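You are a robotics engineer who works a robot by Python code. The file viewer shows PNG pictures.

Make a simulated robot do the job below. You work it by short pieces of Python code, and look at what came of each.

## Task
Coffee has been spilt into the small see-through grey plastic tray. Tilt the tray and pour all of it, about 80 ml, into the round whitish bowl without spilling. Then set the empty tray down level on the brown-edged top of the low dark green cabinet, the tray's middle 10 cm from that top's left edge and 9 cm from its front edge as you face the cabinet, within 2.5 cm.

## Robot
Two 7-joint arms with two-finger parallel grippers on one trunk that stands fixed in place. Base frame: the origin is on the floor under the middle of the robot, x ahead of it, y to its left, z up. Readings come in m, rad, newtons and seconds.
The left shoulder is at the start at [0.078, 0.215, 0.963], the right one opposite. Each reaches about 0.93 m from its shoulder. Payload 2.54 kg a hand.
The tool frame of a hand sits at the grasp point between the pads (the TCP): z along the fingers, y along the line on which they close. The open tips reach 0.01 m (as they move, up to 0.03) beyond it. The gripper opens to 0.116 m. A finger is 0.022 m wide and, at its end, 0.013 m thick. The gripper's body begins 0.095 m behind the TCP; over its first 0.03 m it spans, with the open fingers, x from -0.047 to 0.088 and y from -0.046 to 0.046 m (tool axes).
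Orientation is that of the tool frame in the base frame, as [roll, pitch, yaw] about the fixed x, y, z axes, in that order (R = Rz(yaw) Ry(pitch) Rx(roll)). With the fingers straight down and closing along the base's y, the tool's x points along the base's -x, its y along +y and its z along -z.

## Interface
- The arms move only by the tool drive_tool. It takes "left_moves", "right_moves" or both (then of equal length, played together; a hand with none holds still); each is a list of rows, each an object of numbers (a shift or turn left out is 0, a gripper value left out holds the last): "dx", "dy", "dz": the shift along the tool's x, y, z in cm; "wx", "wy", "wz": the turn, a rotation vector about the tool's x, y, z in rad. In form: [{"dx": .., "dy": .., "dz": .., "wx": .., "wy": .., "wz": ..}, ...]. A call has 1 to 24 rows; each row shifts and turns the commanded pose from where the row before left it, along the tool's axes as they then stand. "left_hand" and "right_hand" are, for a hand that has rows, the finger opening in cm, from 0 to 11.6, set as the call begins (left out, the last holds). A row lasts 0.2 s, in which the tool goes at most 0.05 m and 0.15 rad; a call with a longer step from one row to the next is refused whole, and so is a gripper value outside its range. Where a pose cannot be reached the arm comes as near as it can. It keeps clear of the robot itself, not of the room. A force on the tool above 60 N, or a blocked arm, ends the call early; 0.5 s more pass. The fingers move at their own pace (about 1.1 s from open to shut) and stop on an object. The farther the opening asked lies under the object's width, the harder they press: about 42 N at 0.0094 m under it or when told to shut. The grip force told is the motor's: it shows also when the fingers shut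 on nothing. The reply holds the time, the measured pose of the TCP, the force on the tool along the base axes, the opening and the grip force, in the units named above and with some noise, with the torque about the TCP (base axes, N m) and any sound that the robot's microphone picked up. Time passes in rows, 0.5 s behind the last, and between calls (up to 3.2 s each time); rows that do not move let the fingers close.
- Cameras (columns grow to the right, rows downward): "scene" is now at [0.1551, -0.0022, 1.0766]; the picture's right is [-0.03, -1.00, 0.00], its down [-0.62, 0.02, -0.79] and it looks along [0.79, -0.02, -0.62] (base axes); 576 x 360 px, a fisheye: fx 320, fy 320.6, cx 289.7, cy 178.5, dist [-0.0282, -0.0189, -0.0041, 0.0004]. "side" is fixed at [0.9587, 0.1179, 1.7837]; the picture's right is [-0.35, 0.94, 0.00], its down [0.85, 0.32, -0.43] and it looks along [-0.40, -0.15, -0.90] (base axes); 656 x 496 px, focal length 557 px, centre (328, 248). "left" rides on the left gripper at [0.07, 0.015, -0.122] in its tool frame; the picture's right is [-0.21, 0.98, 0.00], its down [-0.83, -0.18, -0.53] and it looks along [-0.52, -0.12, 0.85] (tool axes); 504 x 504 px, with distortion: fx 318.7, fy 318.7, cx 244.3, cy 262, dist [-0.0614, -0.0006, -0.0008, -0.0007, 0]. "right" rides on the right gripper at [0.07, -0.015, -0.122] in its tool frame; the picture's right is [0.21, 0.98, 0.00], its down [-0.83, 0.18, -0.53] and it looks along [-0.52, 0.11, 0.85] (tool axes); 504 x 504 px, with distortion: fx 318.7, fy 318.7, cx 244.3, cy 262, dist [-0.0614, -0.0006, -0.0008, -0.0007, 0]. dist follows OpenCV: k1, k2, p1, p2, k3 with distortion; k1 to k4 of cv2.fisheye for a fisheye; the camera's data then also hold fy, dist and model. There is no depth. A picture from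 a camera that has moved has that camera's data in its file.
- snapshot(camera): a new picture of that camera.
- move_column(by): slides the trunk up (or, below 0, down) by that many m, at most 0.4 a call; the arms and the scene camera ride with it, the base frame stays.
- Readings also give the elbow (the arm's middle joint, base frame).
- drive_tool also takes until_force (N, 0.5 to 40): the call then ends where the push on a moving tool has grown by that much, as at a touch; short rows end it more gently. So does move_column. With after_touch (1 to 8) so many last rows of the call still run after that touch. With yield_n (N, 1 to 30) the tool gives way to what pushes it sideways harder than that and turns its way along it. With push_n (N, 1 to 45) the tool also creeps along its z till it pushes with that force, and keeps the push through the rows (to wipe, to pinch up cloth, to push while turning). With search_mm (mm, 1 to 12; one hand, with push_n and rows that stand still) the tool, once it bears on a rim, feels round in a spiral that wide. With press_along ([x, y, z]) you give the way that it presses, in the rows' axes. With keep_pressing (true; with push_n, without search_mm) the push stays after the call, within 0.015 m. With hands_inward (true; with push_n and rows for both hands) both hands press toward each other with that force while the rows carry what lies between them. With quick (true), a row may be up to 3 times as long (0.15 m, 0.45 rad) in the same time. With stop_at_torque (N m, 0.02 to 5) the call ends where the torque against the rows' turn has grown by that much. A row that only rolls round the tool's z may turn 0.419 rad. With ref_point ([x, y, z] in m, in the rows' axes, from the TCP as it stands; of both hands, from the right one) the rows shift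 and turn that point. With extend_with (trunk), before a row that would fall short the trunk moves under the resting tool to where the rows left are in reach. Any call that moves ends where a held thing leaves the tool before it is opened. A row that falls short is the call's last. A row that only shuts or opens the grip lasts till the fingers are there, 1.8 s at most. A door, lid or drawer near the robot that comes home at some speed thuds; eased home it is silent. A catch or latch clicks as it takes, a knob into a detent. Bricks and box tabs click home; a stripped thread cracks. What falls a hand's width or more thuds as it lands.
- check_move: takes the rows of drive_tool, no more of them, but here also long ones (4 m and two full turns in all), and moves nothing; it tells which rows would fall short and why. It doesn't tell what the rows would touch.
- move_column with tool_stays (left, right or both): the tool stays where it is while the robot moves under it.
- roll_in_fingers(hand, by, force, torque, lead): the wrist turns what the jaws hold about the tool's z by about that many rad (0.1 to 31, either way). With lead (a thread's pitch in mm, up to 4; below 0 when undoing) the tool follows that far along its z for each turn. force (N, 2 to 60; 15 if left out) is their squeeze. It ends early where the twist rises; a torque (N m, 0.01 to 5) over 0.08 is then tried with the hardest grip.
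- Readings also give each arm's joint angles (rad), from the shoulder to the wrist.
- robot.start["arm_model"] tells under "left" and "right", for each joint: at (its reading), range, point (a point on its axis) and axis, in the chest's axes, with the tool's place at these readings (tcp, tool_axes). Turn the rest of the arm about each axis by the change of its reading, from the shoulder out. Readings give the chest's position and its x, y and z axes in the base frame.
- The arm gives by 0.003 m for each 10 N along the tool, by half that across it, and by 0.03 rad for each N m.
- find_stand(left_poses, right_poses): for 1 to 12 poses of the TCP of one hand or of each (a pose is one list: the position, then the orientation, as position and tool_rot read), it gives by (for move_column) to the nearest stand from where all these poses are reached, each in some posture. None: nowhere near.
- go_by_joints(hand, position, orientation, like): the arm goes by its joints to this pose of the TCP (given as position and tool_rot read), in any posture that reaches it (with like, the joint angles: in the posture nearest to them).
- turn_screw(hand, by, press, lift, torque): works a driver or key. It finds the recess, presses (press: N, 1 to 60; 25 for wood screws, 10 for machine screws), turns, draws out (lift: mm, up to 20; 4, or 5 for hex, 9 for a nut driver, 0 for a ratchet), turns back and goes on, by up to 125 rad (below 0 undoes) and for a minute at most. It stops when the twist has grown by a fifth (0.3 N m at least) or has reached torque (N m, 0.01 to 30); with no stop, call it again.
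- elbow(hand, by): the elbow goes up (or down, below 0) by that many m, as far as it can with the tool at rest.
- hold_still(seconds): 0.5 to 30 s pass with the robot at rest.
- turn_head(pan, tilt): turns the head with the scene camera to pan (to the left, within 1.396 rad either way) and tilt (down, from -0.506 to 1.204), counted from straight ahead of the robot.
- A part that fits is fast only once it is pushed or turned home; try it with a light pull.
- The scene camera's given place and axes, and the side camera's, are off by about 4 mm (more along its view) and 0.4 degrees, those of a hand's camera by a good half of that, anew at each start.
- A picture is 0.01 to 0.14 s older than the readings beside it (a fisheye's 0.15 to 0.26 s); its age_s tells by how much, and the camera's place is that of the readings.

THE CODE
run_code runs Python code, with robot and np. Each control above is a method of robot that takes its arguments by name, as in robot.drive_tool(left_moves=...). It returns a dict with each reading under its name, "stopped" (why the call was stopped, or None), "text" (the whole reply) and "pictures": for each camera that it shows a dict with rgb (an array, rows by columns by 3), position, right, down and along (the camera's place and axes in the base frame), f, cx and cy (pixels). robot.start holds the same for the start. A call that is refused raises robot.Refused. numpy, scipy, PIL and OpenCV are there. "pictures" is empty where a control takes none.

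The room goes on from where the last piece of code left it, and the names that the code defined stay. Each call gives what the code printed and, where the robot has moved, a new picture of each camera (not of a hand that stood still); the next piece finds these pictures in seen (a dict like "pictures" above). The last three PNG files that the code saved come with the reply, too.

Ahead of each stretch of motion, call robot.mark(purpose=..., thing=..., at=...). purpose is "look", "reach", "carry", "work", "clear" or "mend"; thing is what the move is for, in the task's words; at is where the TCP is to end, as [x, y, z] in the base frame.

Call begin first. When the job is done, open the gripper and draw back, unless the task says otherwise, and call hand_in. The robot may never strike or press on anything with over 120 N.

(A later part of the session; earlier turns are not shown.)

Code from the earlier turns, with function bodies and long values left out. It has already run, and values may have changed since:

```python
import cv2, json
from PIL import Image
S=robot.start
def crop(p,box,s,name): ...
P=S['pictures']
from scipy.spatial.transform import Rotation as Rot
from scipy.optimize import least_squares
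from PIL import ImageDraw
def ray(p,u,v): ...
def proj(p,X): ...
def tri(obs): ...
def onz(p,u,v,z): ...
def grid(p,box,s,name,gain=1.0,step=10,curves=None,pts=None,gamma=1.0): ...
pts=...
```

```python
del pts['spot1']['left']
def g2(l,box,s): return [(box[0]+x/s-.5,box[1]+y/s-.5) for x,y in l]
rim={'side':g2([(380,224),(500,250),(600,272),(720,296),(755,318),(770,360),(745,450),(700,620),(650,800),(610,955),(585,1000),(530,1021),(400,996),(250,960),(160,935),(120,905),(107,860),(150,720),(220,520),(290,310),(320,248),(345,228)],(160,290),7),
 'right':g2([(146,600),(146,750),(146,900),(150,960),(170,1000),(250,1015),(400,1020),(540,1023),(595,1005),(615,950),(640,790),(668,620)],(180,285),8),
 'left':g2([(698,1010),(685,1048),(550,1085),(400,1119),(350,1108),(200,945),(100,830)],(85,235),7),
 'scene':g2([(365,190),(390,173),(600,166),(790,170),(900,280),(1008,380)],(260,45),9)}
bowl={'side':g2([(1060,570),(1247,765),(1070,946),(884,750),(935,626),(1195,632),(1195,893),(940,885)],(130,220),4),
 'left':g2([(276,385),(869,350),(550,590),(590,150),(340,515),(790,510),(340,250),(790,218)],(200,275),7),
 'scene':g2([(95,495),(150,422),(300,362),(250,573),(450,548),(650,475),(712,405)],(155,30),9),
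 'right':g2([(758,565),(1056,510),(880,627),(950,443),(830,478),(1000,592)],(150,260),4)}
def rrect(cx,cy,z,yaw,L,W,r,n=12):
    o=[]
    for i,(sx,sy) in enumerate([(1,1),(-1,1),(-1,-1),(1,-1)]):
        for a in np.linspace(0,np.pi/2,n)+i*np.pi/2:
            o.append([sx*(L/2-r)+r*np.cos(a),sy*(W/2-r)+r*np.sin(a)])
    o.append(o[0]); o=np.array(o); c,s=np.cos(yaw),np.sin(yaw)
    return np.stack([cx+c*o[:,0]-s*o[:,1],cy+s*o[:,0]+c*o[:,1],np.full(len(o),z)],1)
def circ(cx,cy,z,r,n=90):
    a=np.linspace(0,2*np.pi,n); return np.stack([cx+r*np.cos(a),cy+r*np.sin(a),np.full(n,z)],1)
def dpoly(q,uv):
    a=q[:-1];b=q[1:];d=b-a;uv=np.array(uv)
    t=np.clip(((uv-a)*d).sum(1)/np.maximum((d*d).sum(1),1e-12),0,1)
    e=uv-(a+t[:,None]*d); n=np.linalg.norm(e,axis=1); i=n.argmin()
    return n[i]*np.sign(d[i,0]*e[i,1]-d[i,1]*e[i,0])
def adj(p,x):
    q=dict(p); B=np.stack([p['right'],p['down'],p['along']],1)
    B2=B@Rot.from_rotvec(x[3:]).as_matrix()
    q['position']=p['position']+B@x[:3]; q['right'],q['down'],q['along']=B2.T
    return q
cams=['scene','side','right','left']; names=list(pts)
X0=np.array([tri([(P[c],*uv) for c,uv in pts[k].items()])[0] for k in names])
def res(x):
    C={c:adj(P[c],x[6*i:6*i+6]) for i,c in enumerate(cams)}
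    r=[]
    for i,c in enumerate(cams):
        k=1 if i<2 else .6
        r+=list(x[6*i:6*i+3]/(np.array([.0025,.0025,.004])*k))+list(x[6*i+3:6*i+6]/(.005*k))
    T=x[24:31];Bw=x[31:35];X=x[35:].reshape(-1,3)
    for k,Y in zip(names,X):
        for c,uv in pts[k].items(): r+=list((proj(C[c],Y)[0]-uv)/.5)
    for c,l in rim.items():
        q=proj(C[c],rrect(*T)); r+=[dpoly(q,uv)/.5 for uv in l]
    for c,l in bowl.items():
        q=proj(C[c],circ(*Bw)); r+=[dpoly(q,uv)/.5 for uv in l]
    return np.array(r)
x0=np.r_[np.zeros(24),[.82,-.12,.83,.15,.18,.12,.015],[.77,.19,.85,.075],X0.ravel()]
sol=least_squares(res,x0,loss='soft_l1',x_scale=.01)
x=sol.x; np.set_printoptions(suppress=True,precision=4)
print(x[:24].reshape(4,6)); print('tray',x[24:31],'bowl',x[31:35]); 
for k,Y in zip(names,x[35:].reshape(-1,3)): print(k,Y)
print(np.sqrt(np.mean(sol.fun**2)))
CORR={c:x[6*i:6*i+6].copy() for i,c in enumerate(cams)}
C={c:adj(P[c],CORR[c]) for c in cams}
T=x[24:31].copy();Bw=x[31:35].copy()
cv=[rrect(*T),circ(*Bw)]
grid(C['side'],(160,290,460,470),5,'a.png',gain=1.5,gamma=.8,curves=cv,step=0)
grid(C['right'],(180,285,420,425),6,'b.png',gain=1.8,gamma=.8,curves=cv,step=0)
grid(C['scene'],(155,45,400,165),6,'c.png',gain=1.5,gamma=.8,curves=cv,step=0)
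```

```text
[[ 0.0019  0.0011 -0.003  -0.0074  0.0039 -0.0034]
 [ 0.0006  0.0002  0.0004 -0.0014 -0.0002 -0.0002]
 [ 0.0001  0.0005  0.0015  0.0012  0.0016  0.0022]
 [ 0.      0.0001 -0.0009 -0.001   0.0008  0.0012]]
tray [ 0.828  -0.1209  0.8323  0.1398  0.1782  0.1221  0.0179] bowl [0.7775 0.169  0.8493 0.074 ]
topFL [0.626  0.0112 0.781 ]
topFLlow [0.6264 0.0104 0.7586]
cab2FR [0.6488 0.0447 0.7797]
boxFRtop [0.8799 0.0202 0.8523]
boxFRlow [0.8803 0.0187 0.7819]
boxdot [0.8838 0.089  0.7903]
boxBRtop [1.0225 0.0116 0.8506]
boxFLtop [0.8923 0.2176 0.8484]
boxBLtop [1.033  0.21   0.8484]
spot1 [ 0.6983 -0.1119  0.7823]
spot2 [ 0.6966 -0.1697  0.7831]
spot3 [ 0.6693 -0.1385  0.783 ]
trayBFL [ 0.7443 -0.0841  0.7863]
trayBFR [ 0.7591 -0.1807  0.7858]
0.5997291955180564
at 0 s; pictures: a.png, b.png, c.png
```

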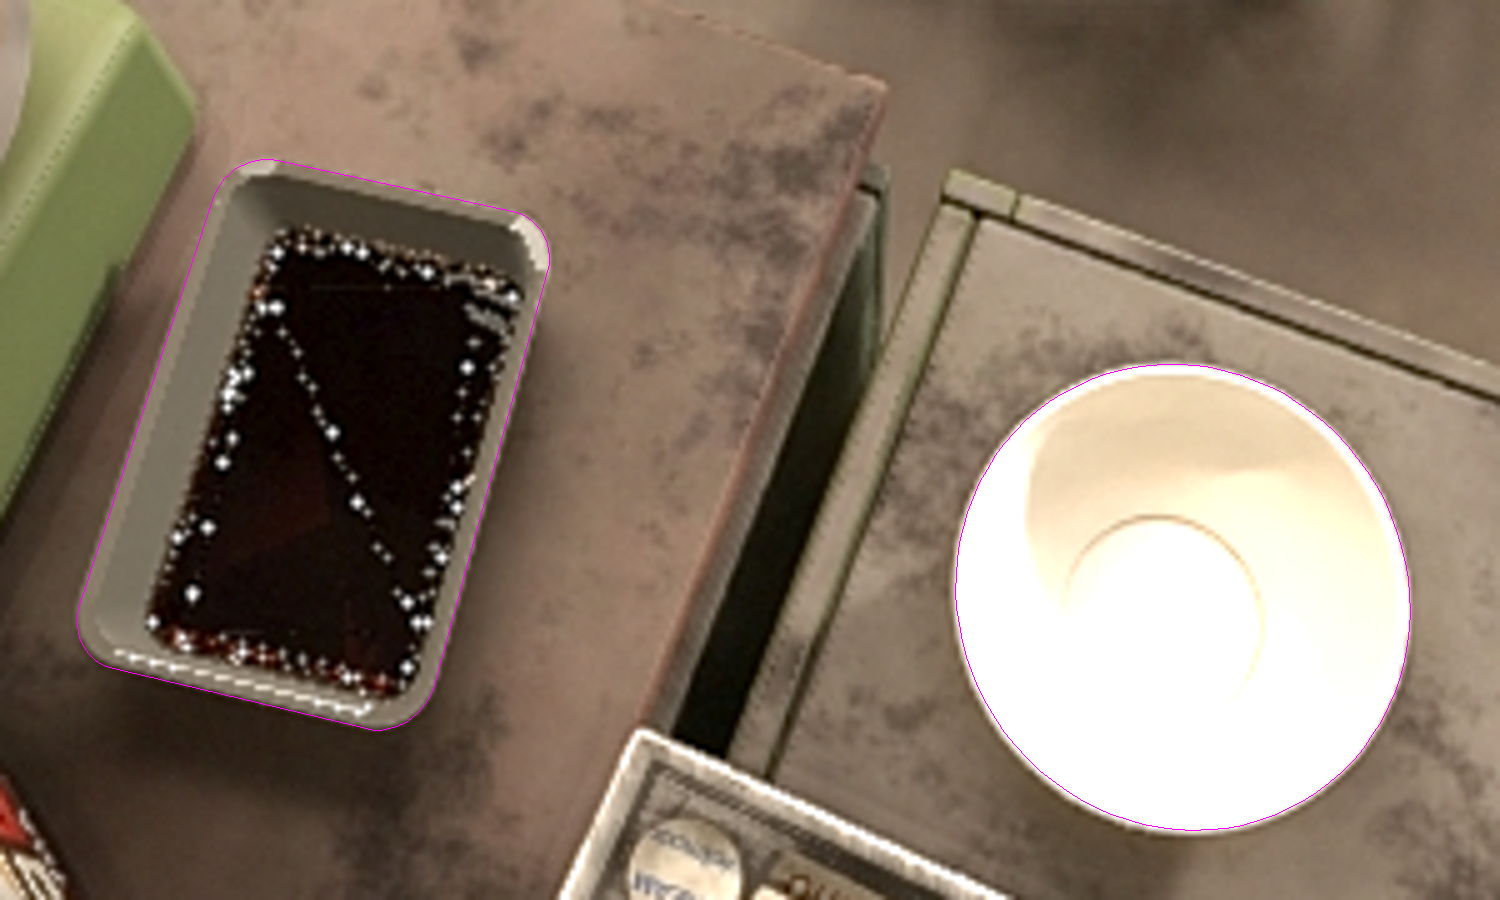

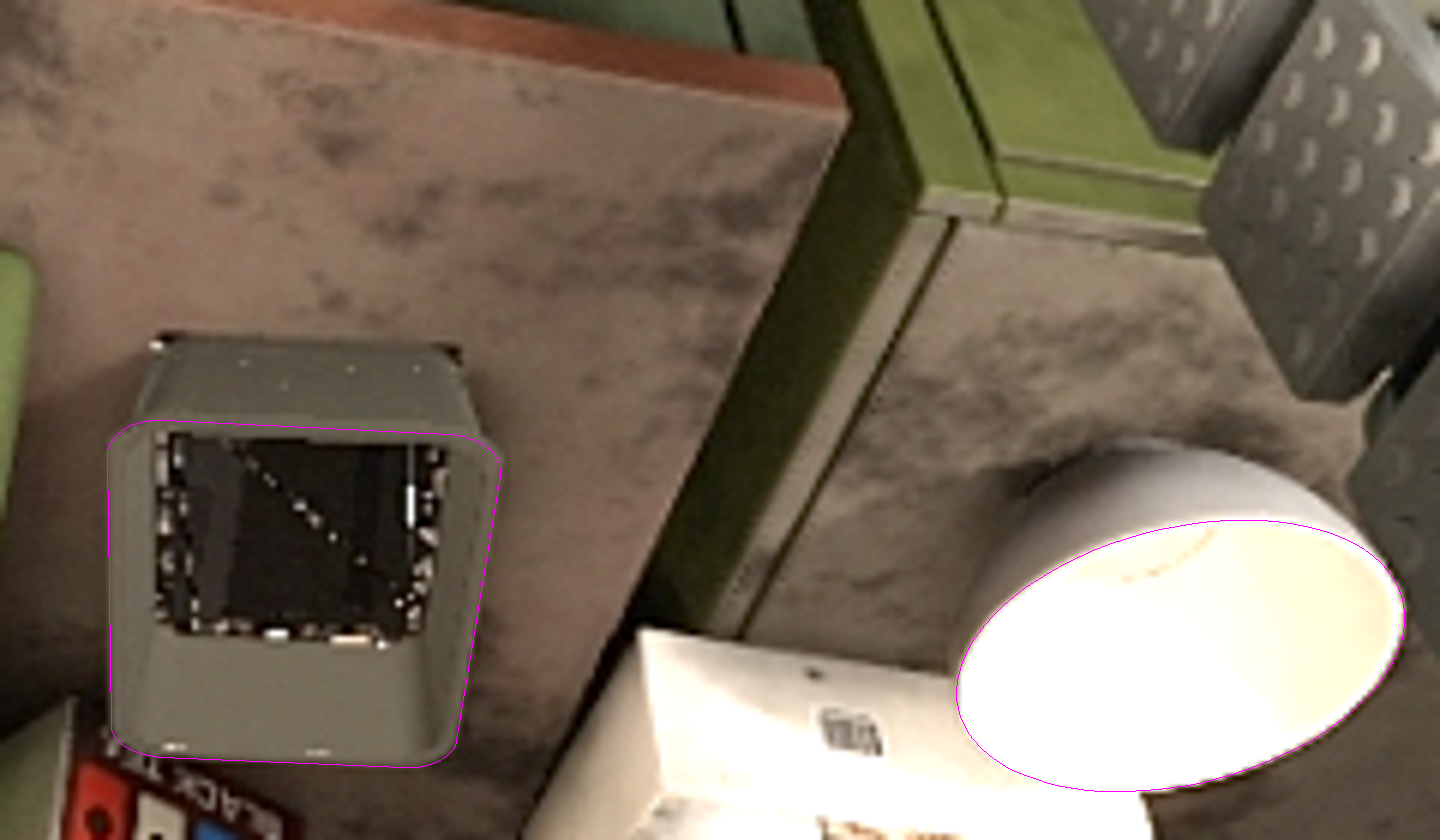

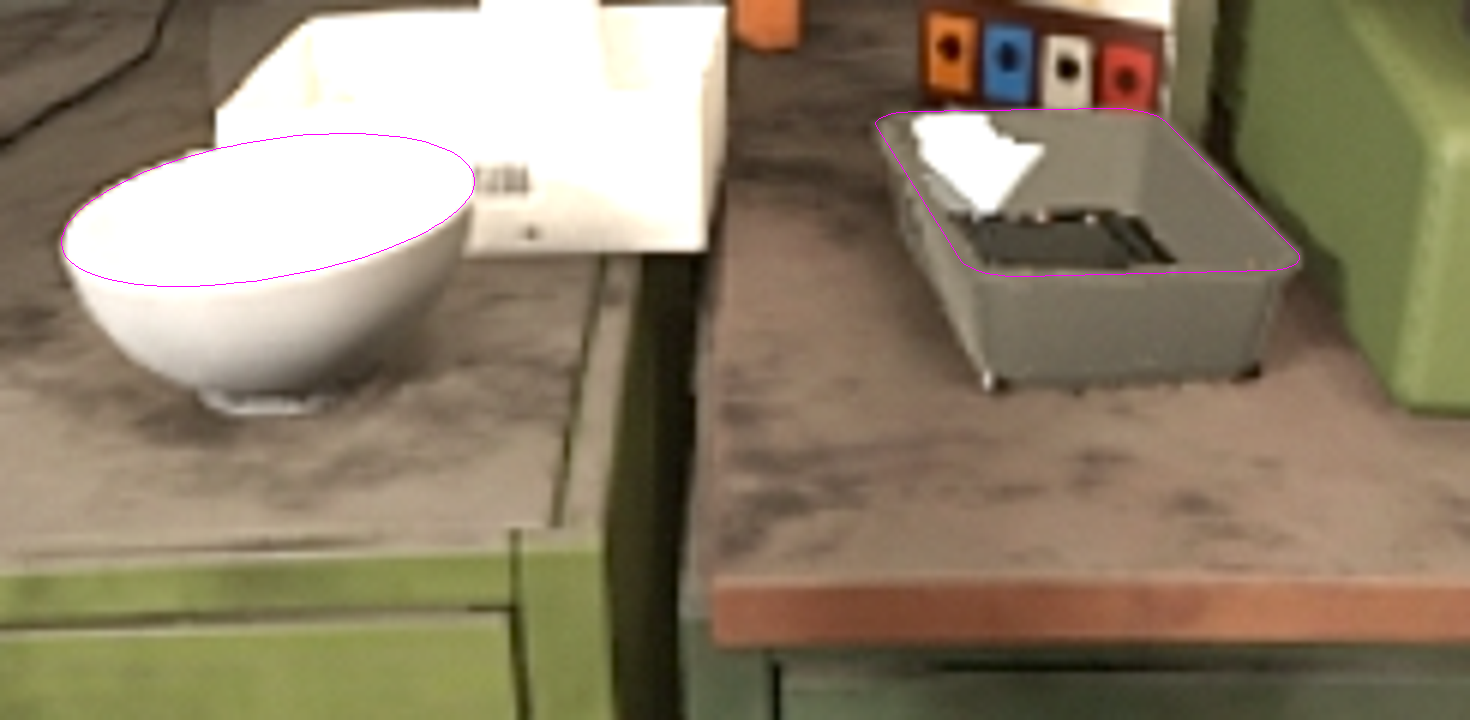

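```python
grid(P['side'],(440,330,656,496),6,'a.png',gain=1.6,gamma=.8)
grid(P['scene'],(30,0,190,160),7,'b.png',gain=1.6,gamma=.8)
grid(P['side'],(200,0,600,190),4,'c.png',gain=1.3,gamma=.8,step=0)
zt=.782
for c,uv in [('side',(337,306.3)),('side',(250,275.5)),('side',(160,242.7)),('side',(312,368)),('side',(288,433)),('scene',(273.3,141.8)),('scene',(400,142)),('scene',(522,147)),('scene',(275.5,80)),('right',(321,303.5)),('right',(230,288.5)),('right',(267,421)),('left',(174,253.8)),('left',(214,356)),('left',(130,262))]:
    print(c,uv,onz(C[c],*uv,zt))
print('tester base',[onz(C['side'],*uv,zt) for uv in [(199,313),(160,394),(137,436)]],onz(C['scene'],387,112,zt))
```

```text
side (337, 306.3) [0.626  0.0115 0.782 ]
side (250, 275.5) [ 0.6263 -0.1684  0.782 ]
side (160, 242.7) [ 0.6249 -0.3654  0.782 ]
side (312, 368) [0.7519 0.0098 0.782 ]
side (288, 433) [0.8708 0.0119 0.782 ]
scene (273.3, 141.8) [0.6242 0.0106 0.782 ]
scene (400, 142) [ 0.6248 -0.2204  0.782 ]
scene (522, 147) [ 0.6245 -0.5401  0.782 ]
scene (275.5, 80) [0.9236 0.0104 0.782 ]
right (321, 303.5) [0.6252 0.0106 0.782 ]
right (230, 288.5) [ 0.6263 -0.1582  0.782 ]
right (267, 421) [1.0144 0.01   0.782 ]
left (174, 253.8) [0.6257 0.0121 0.782 ]
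left (214, 356) [0.8898 0.011  0.782 ]
left (130, 262) [ 0.6248 -0.0698  0.782 ]
tester base [array([ 0.7299, -0.2272,  0.782 ]), array([ 0.8895, -0.2251,  0.782 ]), array([ 0.9665, -0.2286,  0.782 ])] [ 0.7461 -0.2304  0.782 ]
at 0 s; pictures: a.png, b.png, c.png
```

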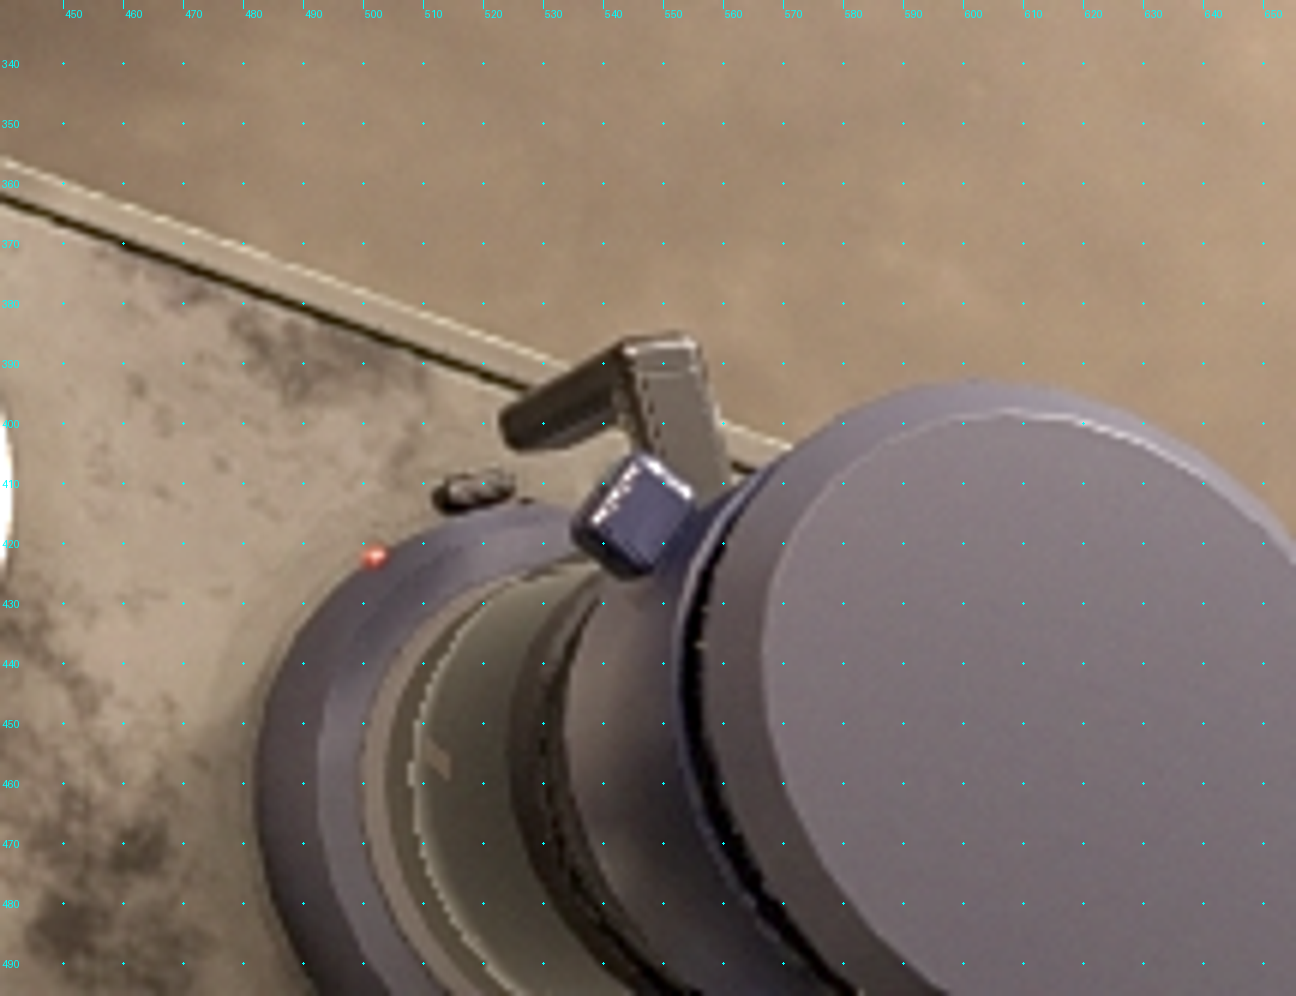

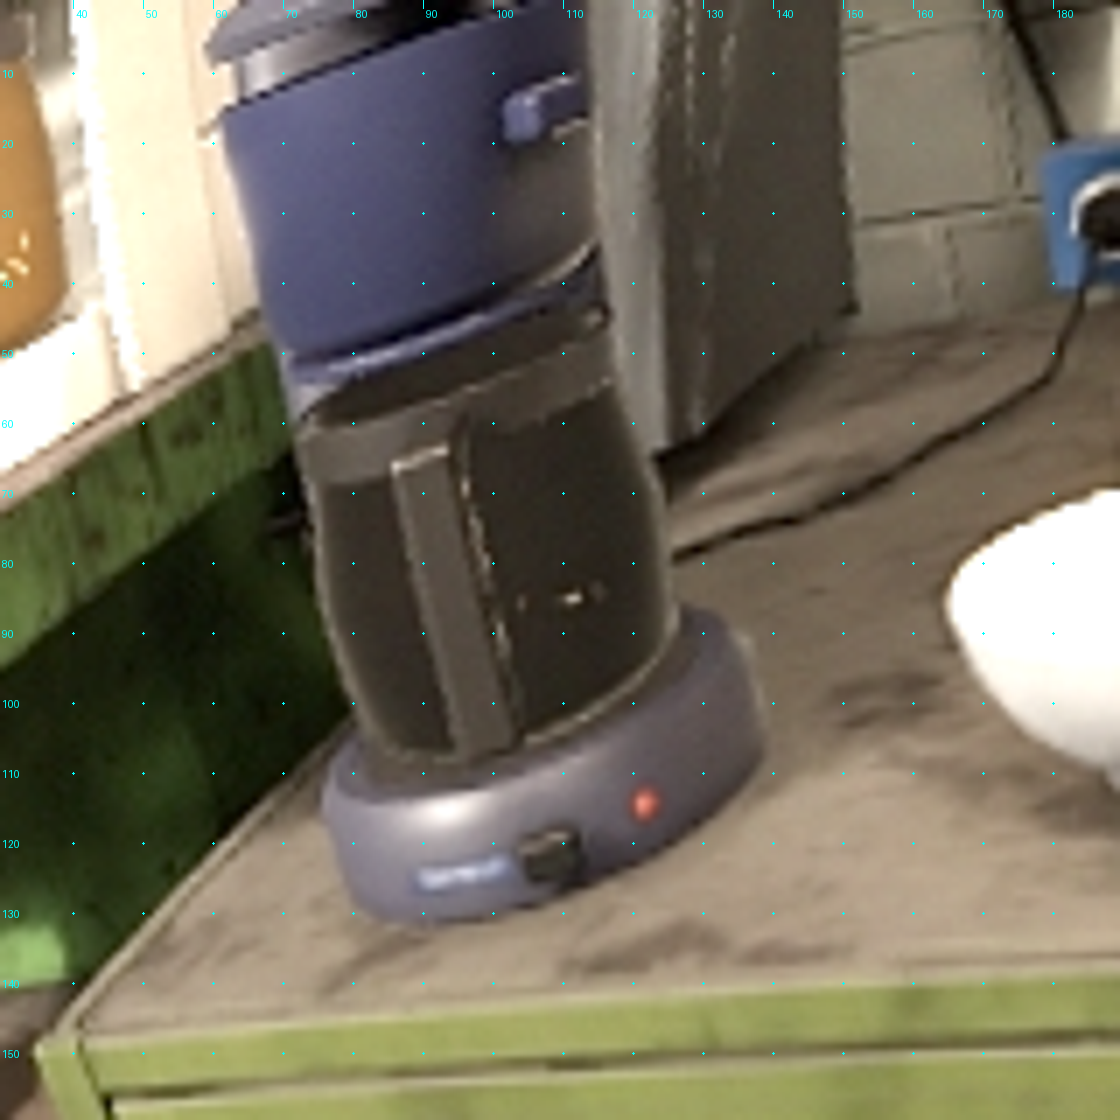

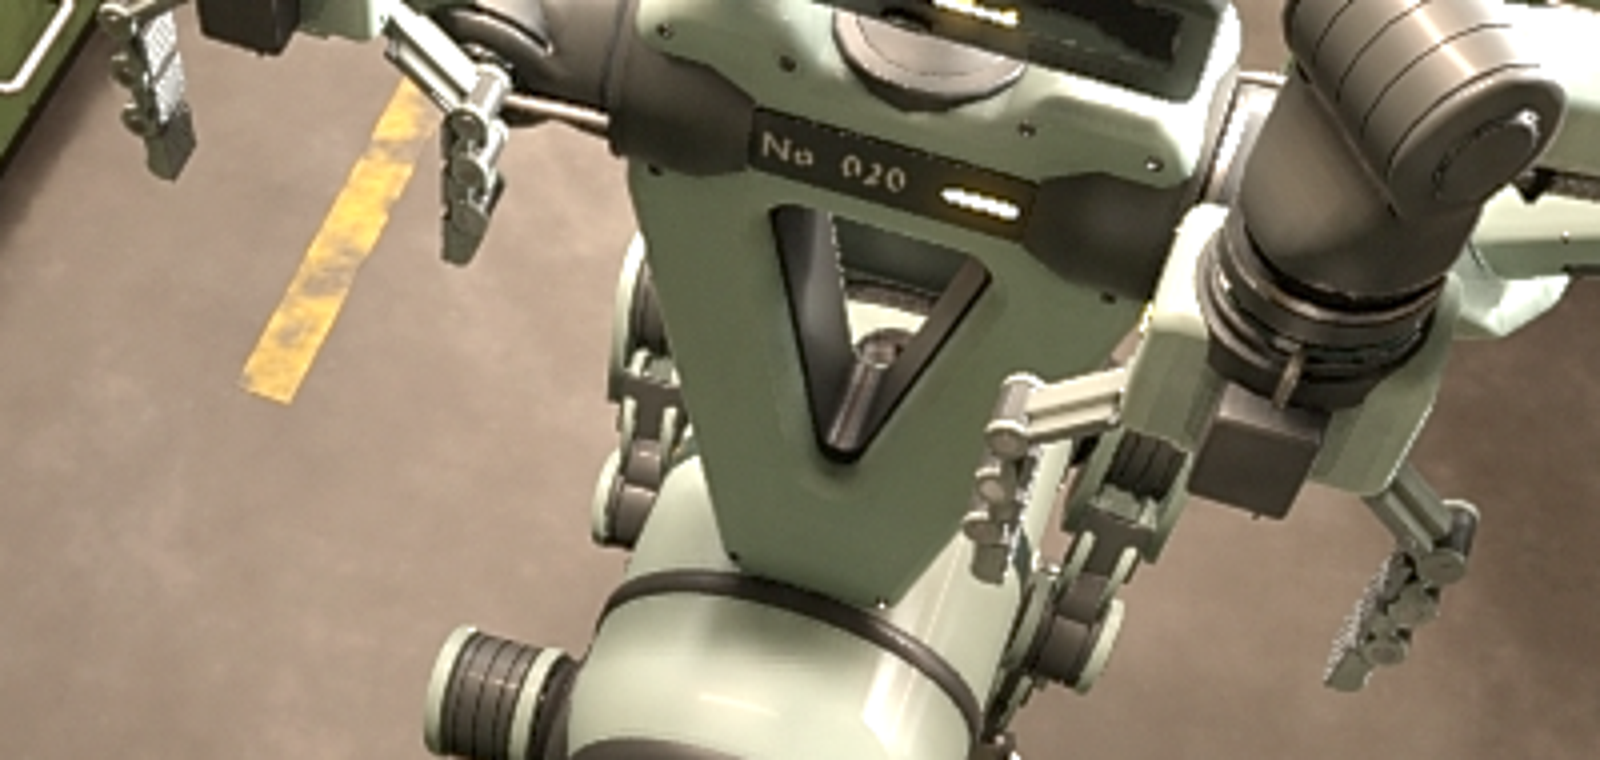

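```python
print('led',tri([(C['side'],501.7,421.8),(C['scene'],121.7,114.3)]))
print('handle top',tri([(C['side'],549.5,386.5),(C['scene'],89.5,65.3)]))
print('filter tab',tri([(C['side'],541,411),(C['scene'],104,14)]))
print('cup top',tri([(C['left'],260.5,416.5),(C['scene'],244,39.5)]))
for z in (1.05,1.1): print('lid',onz(C['side'],552,440,z),onz(C['side'],603,392,z))
print('tester table',[onz(C['side'],*uv,.92) for uv in [(165,297),(150,258),(150,335)]],tri([(C['side'],165.5,297),(C['scene'],381.5,25)]))
print('tester head', [onz(C['side'],195,168,z) for z in (1.1,1.2,1.3)])
def pose(r,h): return np.array(r[h+'_position']),Rot.from_euler('xyz',r[h+'_tool_rot']).as_matrix()
pL,RL=pose(S,'left')
# pad corners of left hand's finger in the hand camera -> tool frame on plane y=-0.058
def ontool(cam,p,R,u,v,axis,val):
    o=R.T@(cam['position']-p); d=R.T@ray(cam,u,v); return o+d*(val-o[axis])/d[axis]
for uv in [(118.5,241),(136,278),(119.5,306.5),(100,268.5),(115,316.5),(99,346.5),(80,300)]:
    print(uv,ontool(C['left'],pL,RL,*uv,1,-.058))
AM=S['arm_model']; CH=np.array(S['chest position'])
def fk(h,q,ch=CH,full=False):
    m=AM[h]; R=np.eye(3); t=np.zeros(3); J=[]
    for i in range(7):
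        a=np.array(m['axis'][i]); a/=np.linalg.norm(a); p=np.array(m['point'][i])
        J.append((R@p+t+ch,R@a))
        Ri=Rot.from_rotvec(a*(q[i]-m['at'][i])).as_matrix()
        t=R@(p-Ri@p)+t; R=R@Ri
    p=R@np.array(m['tcp'])+t+ch; Rt=R@np.array(m['tool_axes']).T
    return (p,Rt,J) if full else (p,Rt)
def ik(h,p,R,q0,ch=CH):
    lo,hi=np.array(AM[h]['range']).T; q0=np.clip(q0,lo+.021,hi-.021)
    def f(q):
        a,B=fk(h,q,ch); return np.r_[(a-p)*100,Rot.from_matrix(B@R.T).as_rotvec()*20,(q-q0)*.15,(q-(lo+hi)/2)/(hi-lo)*.1]
    s=least_squares(f,q0,bounds=(lo+.02,hi-.02)); return s.x,np.linalg.norm(s.fun[:3])*10,np.linalg.norm(s.fun[3:6])/20
print(fk('left',S['left_joint angles']))
grid(P['left'],(0,170,504,504),3,'a.png',gain=1.2,gamma=.9,step=0)
```

```text
led (array([0.7281, 0.3464, 0.8017]), [array([-0.3,  0. ]), array([-0.2, -0. ])])
handle top (array([0.6848, 0.3701, 0.9384]), [array([-0.3,  0.1]), array([-0.2, -0. ])])
filter tab (array([0.7458, 0.3452, 1.027 ]), [array([ 4.6, -0.9]), array([2.6, 0.2])])
cup top (array([0.9816, 0.0922, 0.8793]), [array([ 0.1, -0. ]), array([ 0.1, -0. ])])
lid [0.7857 0.353  1.05  ] [0.7034 0.4036 1.05  ]
lid [0.7974 0.337  1.1   ] [0.7208 0.3841 1.1   ]
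tester table [array([ 0.7563, -0.2442,  0.92  ]), array([ 0.7025, -0.301 ,  0.92  ]), array([ 0.8221, -0.2364,  0.92  ])] (array([ 0.771 , -0.2115,  0.9708]), [array([5.2, 4. ]), array([ 4.6, -1.3])])
tester head [array([ 0.6055, -0.221 ,  1.1   ]), array([ 0.6572, -0.1713,  1.2   ]), array([ 0.7088, -0.1217,  1.3   ])]
(118.5, 241) [ 0.0136 -0.058   0.0087]
(136, 278) [-0.0079 -0.058   0.0083]
(119.5, 306.5) [-0.0065 -0.058  -0.0155]
(100, 268.5) [ 0.0134 -0.058  -0.0146]
(115, 316.5) [-0.0068 -0.058  -0.0217]
(99, 346.5) [-0.0063 -0.058  -0.0393]
(80, 300) [ 0.0128 -0.058  -0.0345]
(array([0.4492, 0.1762, 1.1319]), array([[-1.    ,  0.0002, -0.0006],
       [ 0.0002,  1.    ,  0.0002],
       [ 0.0006,  0.0002, -1.    ]]))
at 0 s; pictures: a.png
```

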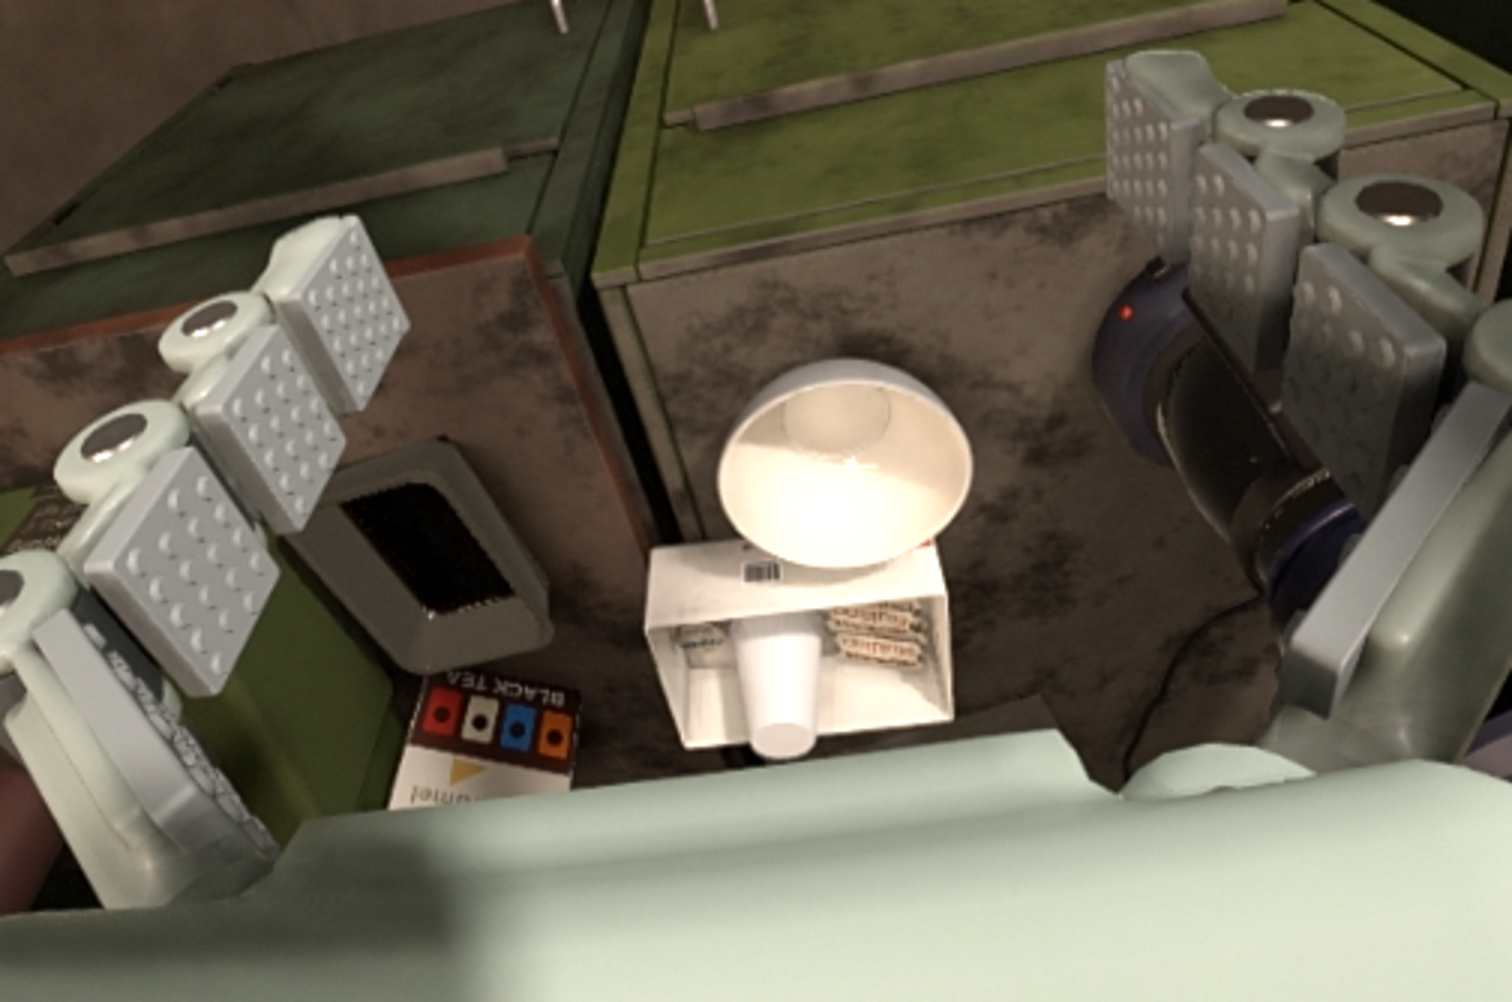

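```python
rad=np.radians; deg=np.degrees
def Rz(a): return Rot.from_rotvec([0,0,a]).as_matrix()
def RV(v): return Rot.from_rotvec(v).as_matrix()
TL,TW,TH,TR=.178,.122,.050,.018
# tray frame: origin rim centre, e1 long axis, e2 left, e3 up
def grip(al,be,off,depth=.021,tip=.03):
    n=np.array([np.cos(al),0,np.sin(al)]); d=np.array([np.sin(al),0,-np.cos(al)])
    z=np.cos(be)*d-np.sin(be)*np.array([0,1,0]); y=-n; x=np.cross(y,z)
    rimpt=np.array([-TL/2+.004,off,0])
    return rimpt+z*(depth-tip),np.stack([x,y,z],1)
LIP=np.array([TL/2-.009,TW/2-.009,0])
def traypose(lip,psi,th,gam):
    p=np.array([np.cos(gam),np.sin(gam),0]); a=np.cross([0,0,1],p)
    R=Rz(psi)@RV(a*th); return np.array(lip)-R@LIP,R
q0=np.array(S['left_joint angles'])
for al,be,off in [(13,10,.01),(13,20,.01),(13,30,.01)]:
    g,G=grip(rad(al),rad(be),off)
    Rt=Rz(T[3]); p=T[:3]+Rt@g; R=Rt@G
    q=q0.copy()
    for s in np.linspace(0,1,10):
        q,e1,e2=ik('left',pL+(p-pL)*s,RV(Rot.from_matrix(R@RL.T).as_rotvec()*s)@RL,q)
    J=fk('left',q,full=True)[2]
    print(al,be,'grasp',p,q.round(2),round(e1,1),round(e2,3),'elbow',J[3][0].round(2),'wrist',J[5][0].round(3))
    for gam,psi in [(55,20),(55,40),(55,60)]:
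        qq=q.copy(); print('  gam',gam,'psi',psi)
        for th in (0,15,30,45,60,75,90,100):
            o,Rr=traypose([.7775,.165,.895 if th>20 else .92],rad(psi),rad(th),rad(gam))
            pp=o+Rr@g; RR=Rr@G
            qq,e1,e2=ik('left',pp,RR,qq); J=fk('left',qq,full=True)[2]
            if th in(0,30,60,100): print('    ',th,pp.round(3),qq.round(2),round(e1,1),round(e2,3),'el',J[3][0].round(2),'wr',J[5][0].round(2))
```

```text
13 10 grasp [ 0.7402 -0.1216  0.8409] [ 1.85 -0.29 -2.09  0.41 -0.96  1.31 -0.81] 0.0 0.0 elbow [0.4  0.1  1.05] wrist [ 0.683 -0.088  1.066]
  gam 55 psi 20
     0 [0.634 0.07  0.929] [ 2.32  0.38 -2.15  1.45 -1.    1.21 -0.38] 0.0 0.0 el [0.33 0.33 1.18] wr [0.57 0.09 1.15]
     30 [0.64  0.091 0.967] [ 2.15  0.64 -1.94  1.36 -0.74  1.2  -0.57] 0.0 0.0 el [0.33 0.41 1.12] wr [0.61 0.22 1.16]
     60 [0.653 0.139 1.011] [ 1.92  0.79 -1.71  1.17 -0.4   1.29 -0.74] 0.0 0.0 el [0.32 0.45 1.05] wr [0.64 0.35 1.12]
     100 [0.676 0.224 1.02 ] [ 1.53  0.83 -1.42  0.91  0.08  1.46 -0.88] 0.0 0.0 el [0.33 0.46 0.96] wr [0.67 0.46 0.98]
  gam 55 psi 40
     0 [0.676 0.027 0.929] [ 2.28  0.14 -2.22  1.18 -0.94  1.25 -0.09] 0.0 0.0 el [0.35 0.25 1.18] wr [0.61 0.02 1.15]
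     30 [0.674 0.048 0.967] [ 2.23  0.51 -2.05  1.38 -0.84  0.99 -0.13] 0.0 0.0 el [0.33 0.37 1.15] wr [0.6  0.16 1.16]
     60 [0.669 0.098 1.011] [ 2.02  0.86 -1.8   1.48 -0.61  0.82 -0.34] 0.0 0.0 el [0.3  0.47 1.07] wr [0.59 0.29 1.12]
     100 [0.662 0.186 1.02 ] [ 1.4   1.08 -1.29  1.51  0.05  0.78 -0.94] 0.0 0.0 el [0.26 0.52 0.94] wr [0.58 0.4  0.98]
  gam 55 psi 60
     0 [0.729 0.    0.929] [ 2.1  -0.11 -2.24  0.68 -0.94  1.45  0.08] 0.0 0.0 el [0.38 0.16 1.13] wr [ 0.67 -0.02  1.15]
     30 [0.72  0.02  0.967] [ 2.24  0.34 -2.12  1.27 -0.98  0.93  0.3 ] 0.0 0.0 el [0.35 0.31 1.16] wr [0.61 0.1  1.16]
     60 [0.699 0.065 1.011] [ 2.21  0.75 -2.03  1.63 -1.04  0.47  0.35] 0.0 0.0 el [0.3  0.44 1.12] wr [0.56 0.22 1.12]
     100 [0.661 0.145 1.02 ] [ 1.08  1.07 -0.92  1.87 -0.72  0.16 -0.34] 0.0 0.0 el [0.24 0.52 0.89] wr [0.51 0.32 0.98]
13 20 grasp [ 0.7401 -0.1201  0.8405] [ 1.89 -0.11 -2.05  0.7  -0.9   1.1  -0.79] 0.0 0.0 elbow [0.41 0.16 1.06] wrist [ 0.68  -0.047  1.056]
  gam 55 psi 20
     0 [0.634 0.071 0.928] [ 2.33  0.49 -2.16  1.55 -0.98  1.04 -0.42] 0.0 0.0 el [0.32 0.37 1.17] wr [0.56 0.13 1.14]
     30 [0.639 0.092 0.966] [ 2.12  0.75 -1.93  1.46 -0.69  1.04 -0.62] 0.0 0.0 el [0.31 0.44 1.1 ] wr [0.59 0.25 1.13]
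     60 [0.652 0.14  1.01 ] [ 1.86  0.89 -1.68  1.3  -0.31  1.12 -0.81] 0.0 0.0 el [0.31 0.47 1.03] wr [0.62 0.36 1.08]
     100 [0.675 0.224 1.019] [ 1.44  0.92 -1.38  1.09  0.22  1.27 -0.97] 0.0 0.0 el [0.31 0.48 0.94] wr [0.64 0.44 0.95]
  gam 55 psi 40
     0 [0.675 0.028 0.928] [ 2.34  0.24 -2.27  1.37 -0.94  1.01 -0.06] 0.0 0.0 el [0.33 0.28 1.19] wr [0.59 0.06 1.14]
     30 [0.673 0.049 0.966] [ 2.25  0.61 -2.1   1.53 -0.85  0.75 -0.13] 0.0 0.0 el [0.32 0.4  1.14] wr [0.57 0.18 1.13]
     60 [0.668 0.099 1.01 ] [ 1.96  0.94 -1.77  1.61 -0.58  0.6  -0.4 ] 0.0 0.0 el [0.29 0.49 1.04] wr [0.56 0.3  1.08]
     100 [0.661 0.185 1.019] [ 1.17  1.09 -1.08  1.61  0.18  0.63 -1.12] 0.0 0.0 el [0.25 0.52 0.9 ] wr [0.56 0.38 0.95]
  gam 55 psi 60
     0 [0.728 0.001 0.928] [ 2.24  0.   -2.32  1.02 -0.91  1.14  0.2 ] 0.0 0.0 el [0.36 0.2  1.17] wr [ 0.63 -0.    1.14]
     30 [0.719 0.02  0.966] [ 2.35  0.37 -2.28  1.46 -1.01  0.61  0.41] 0.0 0.0 el [0.32 0.33 1.19] wr [0.58 0.11 1.13]
     60 [0.698 0.065 1.01 ] [ 2.41  0.68 -2.37  1.76 -1.08  0.06  0.5 ] 0.0 0.0 el [0.28 0.43 1.16] wr [0.53 0.21 1.08]
     100 [0.661 0.144 1.019] [ 2.05  1.05 -2.22  1.94 -1.34 -0.61  0.58] 0.0 0.0 el [0.25 0.51 1.04] wr [0.5  0.29 0.95]
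13 30 grasp [ 0.7401 -0.1186  0.8399] [ 1.88  0.02 -2.02  0.86 -0.83  0.94 -0.84] 0.0 0.0 elbow [0.41 0.21 1.06] wrist [ 0.678 -0.009  1.038]
  gam 55 psi 20
     0 [0.634 0.073 0.928] [ 2.31  0.61 -2.16  1.64 -0.96  0.88 -0.48] 0.0 0.0 el [0.3  0.4  1.16] wr [0.55 0.17 1.13]
     30 [0.639 0.093 0.965] [ 2.06  0.85 -1.89  1.55 -0.62  0.88 -0.71] 0.0 0.0 el [0.3  0.47 1.07] wr [0.58 0.27 1.1 ]
     60 [0.652 0.14  1.008] [ 1.76  0.97 -1.62  1.4  -0.2   0.96 -0.91] 0.0 0.0 el [0.29 0.49 1.  ] wr [0.6  0.37 1.05]
     100 [0.674 0.223 1.018] [ 1.32  0.98 -1.31  1.25  0.36  1.11 -1.09] 0.0 0.0 el [0.29 0.49 0.92] wr [0.62 0.43 0.91]
  gam 55 psi 40
     0 [0.674 0.029 0.928] [ 2.41  0.31 -2.36  1.53 -0.92  0.75 -0.06] 0.0 0.0 el [0.31 0.31 1.21] wr [0.56 0.09 1.13]
     30 [0.672 0.05  0.965] [ 2.28  0.69 -2.17  1.66 -0.83  0.5  -0.16] 0.0 0.0 el [0.3  0.42 1.14] wr [0.55 0.2  1.1 ]
     60 [0.668 0.099 1.008] [ 1.84  1.01 -1.7   1.72 -0.52  0.39 -0.52] 0.0 0.0 el [0.28 0.5  1.02] wr [0.55 0.3  1.05]
     100 [0.66  0.184 1.018] [ 0.83  0.99 -0.7   1.7   0.15  0.48 -1.21] 0.0 0.0 el [0.24 0.5  0.84] wr [0.54 0.36 0.91]
  gam 55 psi 60
     0 [0.727 0.002 0.928] [ 2.37  0.04 -2.45  1.26 -0.88  0.82  0.27] 0.0 0.0 el [0.34 0.22 1.2 ] wr [0.6  0.02 1.13]
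     30 [0.718 0.021 0.965] [ 2.5   0.29 -2.55  1.62 -0.97  0.22  0.51] 0.0 0.0 el [0.3  0.3  1.22] wr [0.56 0.12 1.1 ]
     60 [0.697 0.065 1.008] [ 1.92  0.89 -1.77  1.86 -2.37  0.34  1.44] 0.0 0.0 el [0.3  0.47 1.04] wr [0.51 0.21 1.05]
     100 [0.661 0.143 1.018] [ 0.6   0.72 -0.43  1.97 -2.84  0.09  1.39] 0.0 0.0 el [0.25 0.44 0.75] wr [0.49 0.26 0.91]
at 0 s; pictures: none, as the robot has not moved
```

```python
def rows_from(p,R,poses):
    out=[]
    for p2,R2 in poses:
        d=R.T@(p2-p)*100; w=Rot.from_matrix(R.T@R2).as_rotvec()
        out.append(dict(dx=float(d[0]),dy=float(d[1]),dz=float(d[2]),wx=float(w[0]),wy=float(w[1]),wz=float(w[2]))); p,R=p2,R2
    return out
def ease(n):
    s=np.arange(1,n+1)/n; return .5-.5*np.cos(np.pi*s)
def slerp(R0,R1,s): return RV(Rot.from_matrix(R1@R0.T).as_rotvec()*s)@R0
def bez(cp,s):
    cp=[np.array(c,float) for c in cp]
    while len(cp)>1: cp=[a+(b-a)*s for a,b in zip(cp[:-1],cp[1:])]
    return cp[0]
def mx(rows): return max(np.linalg.norm([r['dx'],r['dy'],r['dz']]) for r in rows),max(np.linalg.norm([r['wx'],r['wy'],r['wz']]) for r in rows)
def brief(r):
    print({k:r[k] for k in r if k.startswith('left') or k in('stopped','time_s','chest position')})
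    if 'sound' in r['text'] or 'hear' in r['text']: print(r['text'])
g,G=grip(rad(13),rad(17),.008)
Rt=Rz(T[3]); pg=T[:3]+Rt@g; Rg=Rt@G
pre=pg-Rg[:,2]*.06
print(pg,pre,Rg)
poses=[(bez([pL,pre-Rg[:,2]*.12,pre],s),slerp(RL,Rg,s)) for s in ease(21)]
rows=rows_from(pL,RL,poses); print(mx(rows))
print(robot.check_move(left_moves=rows)['text'])
# whole job as long rows
allp=[(pre,Rg),(pg,Rg),(pg+[0,0,.05],Rg)]
for th,z in [(0,.93),(25,.90),(45,.89),(65,.88),(85,.875),(102,.875)]:
    o,Rr=traypose([.7775,.162,z],rad(45),rad(th),rad(45)); allp.append((o+Rr@g,Rr@G))
print(robot.check_move(left_moves=rows_from(pL,RL,allp))['text'])
q=q0.copy()
for pp,RR in allp:
    q,e1,e2=ik('left',pp,RR,q); J=fk('left',q,full=True)[2]; print(pp.round(3),q.round(2),round(e1,1),'el',J[3][0].round(2),'wr',J[5][0].round(3),'cam',(pp+RR@[.07,.015,-.122]).round(3))
print(proj(C['side'],[pg-Rg[:,2]*.235,pg-Rg[:,2]*.11+Rg[:,0]*.09]))
```

```text
[ 0.7404 -0.1225  0.8406] [ 0.7252 -0.1069  0.8966] [[ 0.0681 -0.9649  0.2538]
 [-0.9561 -0.1358 -0.2595]
 [ 0.2849 -0.225  -0.9318]]
(np.float64(3.917722279301143), np.float64(0.12755558091356697))
every row is in reach
every row is in reach
[ 0.725 -0.107  0.897] [ 2.01 -0.1  -2.08  0.72 -0.85  1.2  -0.76] 0.0 el [0.4  0.16 1.1 ] wr [ 0.666 -0.046  1.116] cam [ 0.685 -0.144  1.027]
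[ 0.74  -0.122  0.841] [ 1.89 -0.16 -2.09  0.62 -0.88  1.16 -0.79] 0.0 el [0.41 0.14 1.06] wr [ 0.681 -0.061  1.06 ] cam [ 0.7   -0.16   0.971]
[ 0.74  -0.122  0.891] [ 1.93 -0.2  -2.05  0.5  -0.87  1.27 -0.83] 0.0 el [0.4  0.13 1.08] wr [ 0.681 -0.061  1.11 ] cam [ 0.7   -0.16   1.021]
[0.689 0.015 0.938] [ 2.31  0.13 -2.27  1.21 -0.9   1.12 -0.02] 0.0 el [0.34 0.25 1.19] wr [0.604 0.028 1.157] cam [ 0.679 -0.04   1.069]
[0.689 0.032 0.97 ] [ 2.26  0.43 -2.13  1.33 -0.79  0.94 -0.07] 0.0 el [0.34 0.35 1.16] wr [0.604 0.136 1.163] cam [0.679 0.038 1.111]
[0.689 0.064 1.   ] [ 2.15  0.67 -1.97  1.39 -0.66  0.85 -0.19] 0.0 el [0.32 0.42 1.11] wr [0.604 0.228 1.146] cam [0.679 0.118 1.131]
[0.689 0.107 1.017] [ 1.95  0.86 -1.77  1.41 -0.44  0.79 -0.38] 0.0 el [0.31 0.47 1.05] wr [0.604 0.311 1.098] cam [0.679 0.202 1.121]
[0.689 0.158 1.022] [ 1.67  0.98 -1.53  1.4  -0.13  0.8  -0.63] 0.0 el [0.29 0.5  0.98] wr [0.604 0.377 1.029] cam [0.679 0.283 1.088]
[0.689 0.201 1.017] [ 1.41  1.02 -1.34  1.36  0.16  0.87 -0.85] 0.0 el [0.28 0.5  0.94] wr [0.604 0.412 0.959] cam [0.679 0.34  1.043]
[[278.3935 258.8455]
 [204.3327 278.7274]]
at 0 s; pictures: scene, side
```

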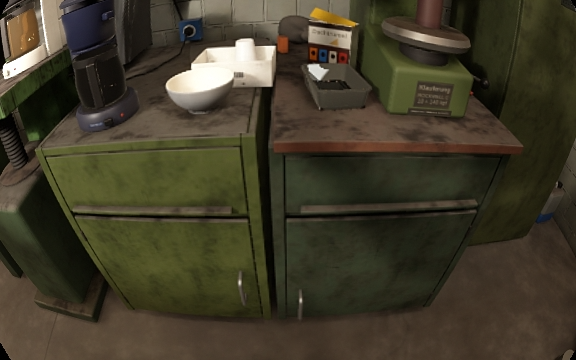

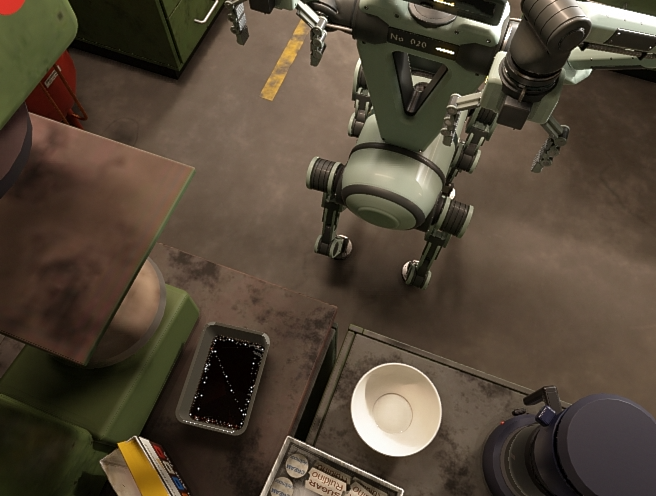

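```python
robot.mark(purpose='reach',thing='grey plastic tray',at=[float(v) for v in pg])
r=robot.drive_tool(left_moves=rows,left_hand=4.0); brief(r)
cmd=(pre.copy(),Rg.copy())
p,R=pose(r,'left'); print(p-pre,Rot.from_matrix(R@Rg.T).as_rotvec())
print(r['text'])
```

```text
{'stopped': None, 'time_s': 4.6, 'left_position': [0.7268, -0.1072, 0.8954], 'left_tool_rot': [-2.91, -0.288, -1.498], 'left_wrist_force': [-0.1, 0.1, 0.1], 'left_wrist_torque': [0.01, 0.02, 0.0], 'left_gripper_width': 0.0402, 'left_finger_force': 0.0, 'left_joint angles': [2.028, -0.12, -2.147, 0.696, -0.759, 1.201, -0.798], 'left_elbow': [0.3934, 0.1565, 1.1037], "left joints allow a turn about the tool's z of": [2.269, -3.84], 'chest position': [0.048, -0.0002, 0.9593]}
[ 0.0016 -0.0003 -0.0012] [0.0005 0.0051 0.0001]
time_s: 4.6
left_position: [0.7268, -0.1072, 0.8954]
left_tool_rot: [-2.91, -0.288, -1.498]
left_wrist_force: [-0.1, 0.1, 0.1]
left_wrist_torque: [0.01, 0.02, 0.0]
left_gripper_width: 0.0402
left_finger_force: 0.0
left_joint angles: [2.028, -0.12, -2.147, 0.696, -0.759, 1.201, -0.798]
left_elbow: [0.3934, 0.1565, 1.1037]
right_position: [0.359, -0.193, 1.11]
right_tool_rot: [-3.141, 0.002, 3.139]
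right_wrist_force: [-1.0, 0.5, -0.2]
right_wrist_torque: [-0.01, -0.01, 0.0]
right_gripper_width: 0.1162
right_finger_force: 0.0
right_joint angles: [-0.195, 2.435, 0.976, 1.733, -0.572, 1.866, -2.276]
right_elbow: [0.1455, -0.4269, 1.2331]
left joints allow a turn about the tool's z of: [2.269, -3.84]
trunk travel left (down, up): [-0.2, 0.089]
chest position: [0.048, -0.0002, 0.9593]
chest axes: [[1.0, 0.0, 0.0], [0.0, 1.0, 0.0], [0.0, 0.0, 1.0]]
head pan, tilt: [-0.024, 0.667]
at 5 s; pictures: scene, left, side
```

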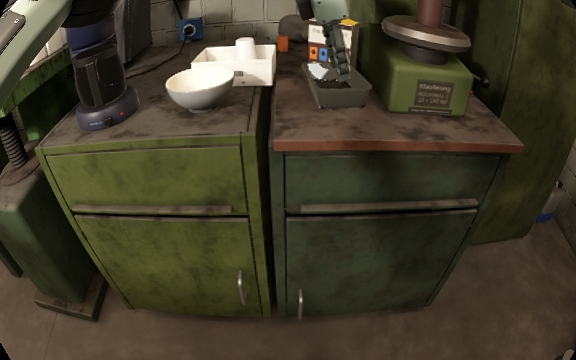

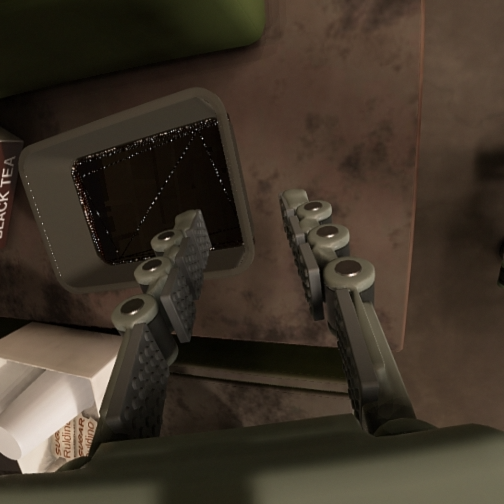

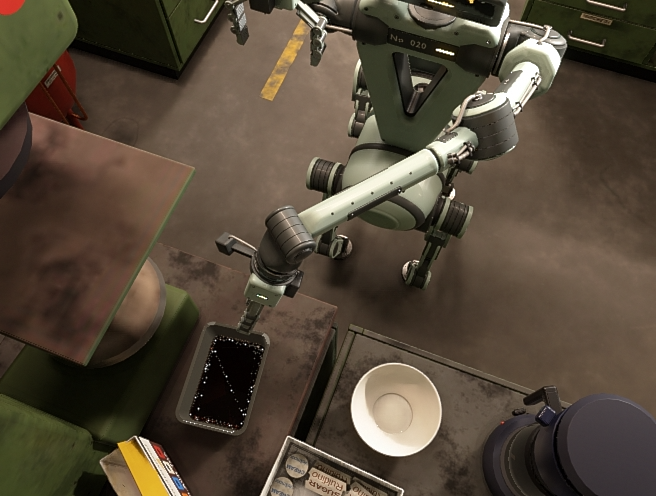

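```python
V1={c:adj(seen[c],CORR[c]) for c in ('scene','side','left')}
p,R=pose(r,'left')
def pads(p,R,w,tip):
    o=[]
    for s in(-1,1):
        o.append(np.array([p+R@[a,s*w/2,b] for a,b in [(-.011,tip),(.011,tip),(.011,tip-.024),(-.011,tip-.024),(-.011,tip)]]))
    return o
cv=[rrect(*T)]+pads(p,R,.04,.03)+[rrect(T[0],T[1],.790,T[3],.153,.097,.008)]
grid(V1['left'],(0,70,380,330),4,'a.png',gain=2.2,gamma=.8,curves=cv,step=0)
grid(V1['left'],(0,70,380,330),4,'b.png',gain=2.2,gamma=.8,step=20)
grid(V1['scene'],(280,0,400,120),9,'c.png',gain=1.6,gamma=.8,curves=cv,step=0)
```

```text
at 5 s; pictures: a.png, b.png, c.png
```

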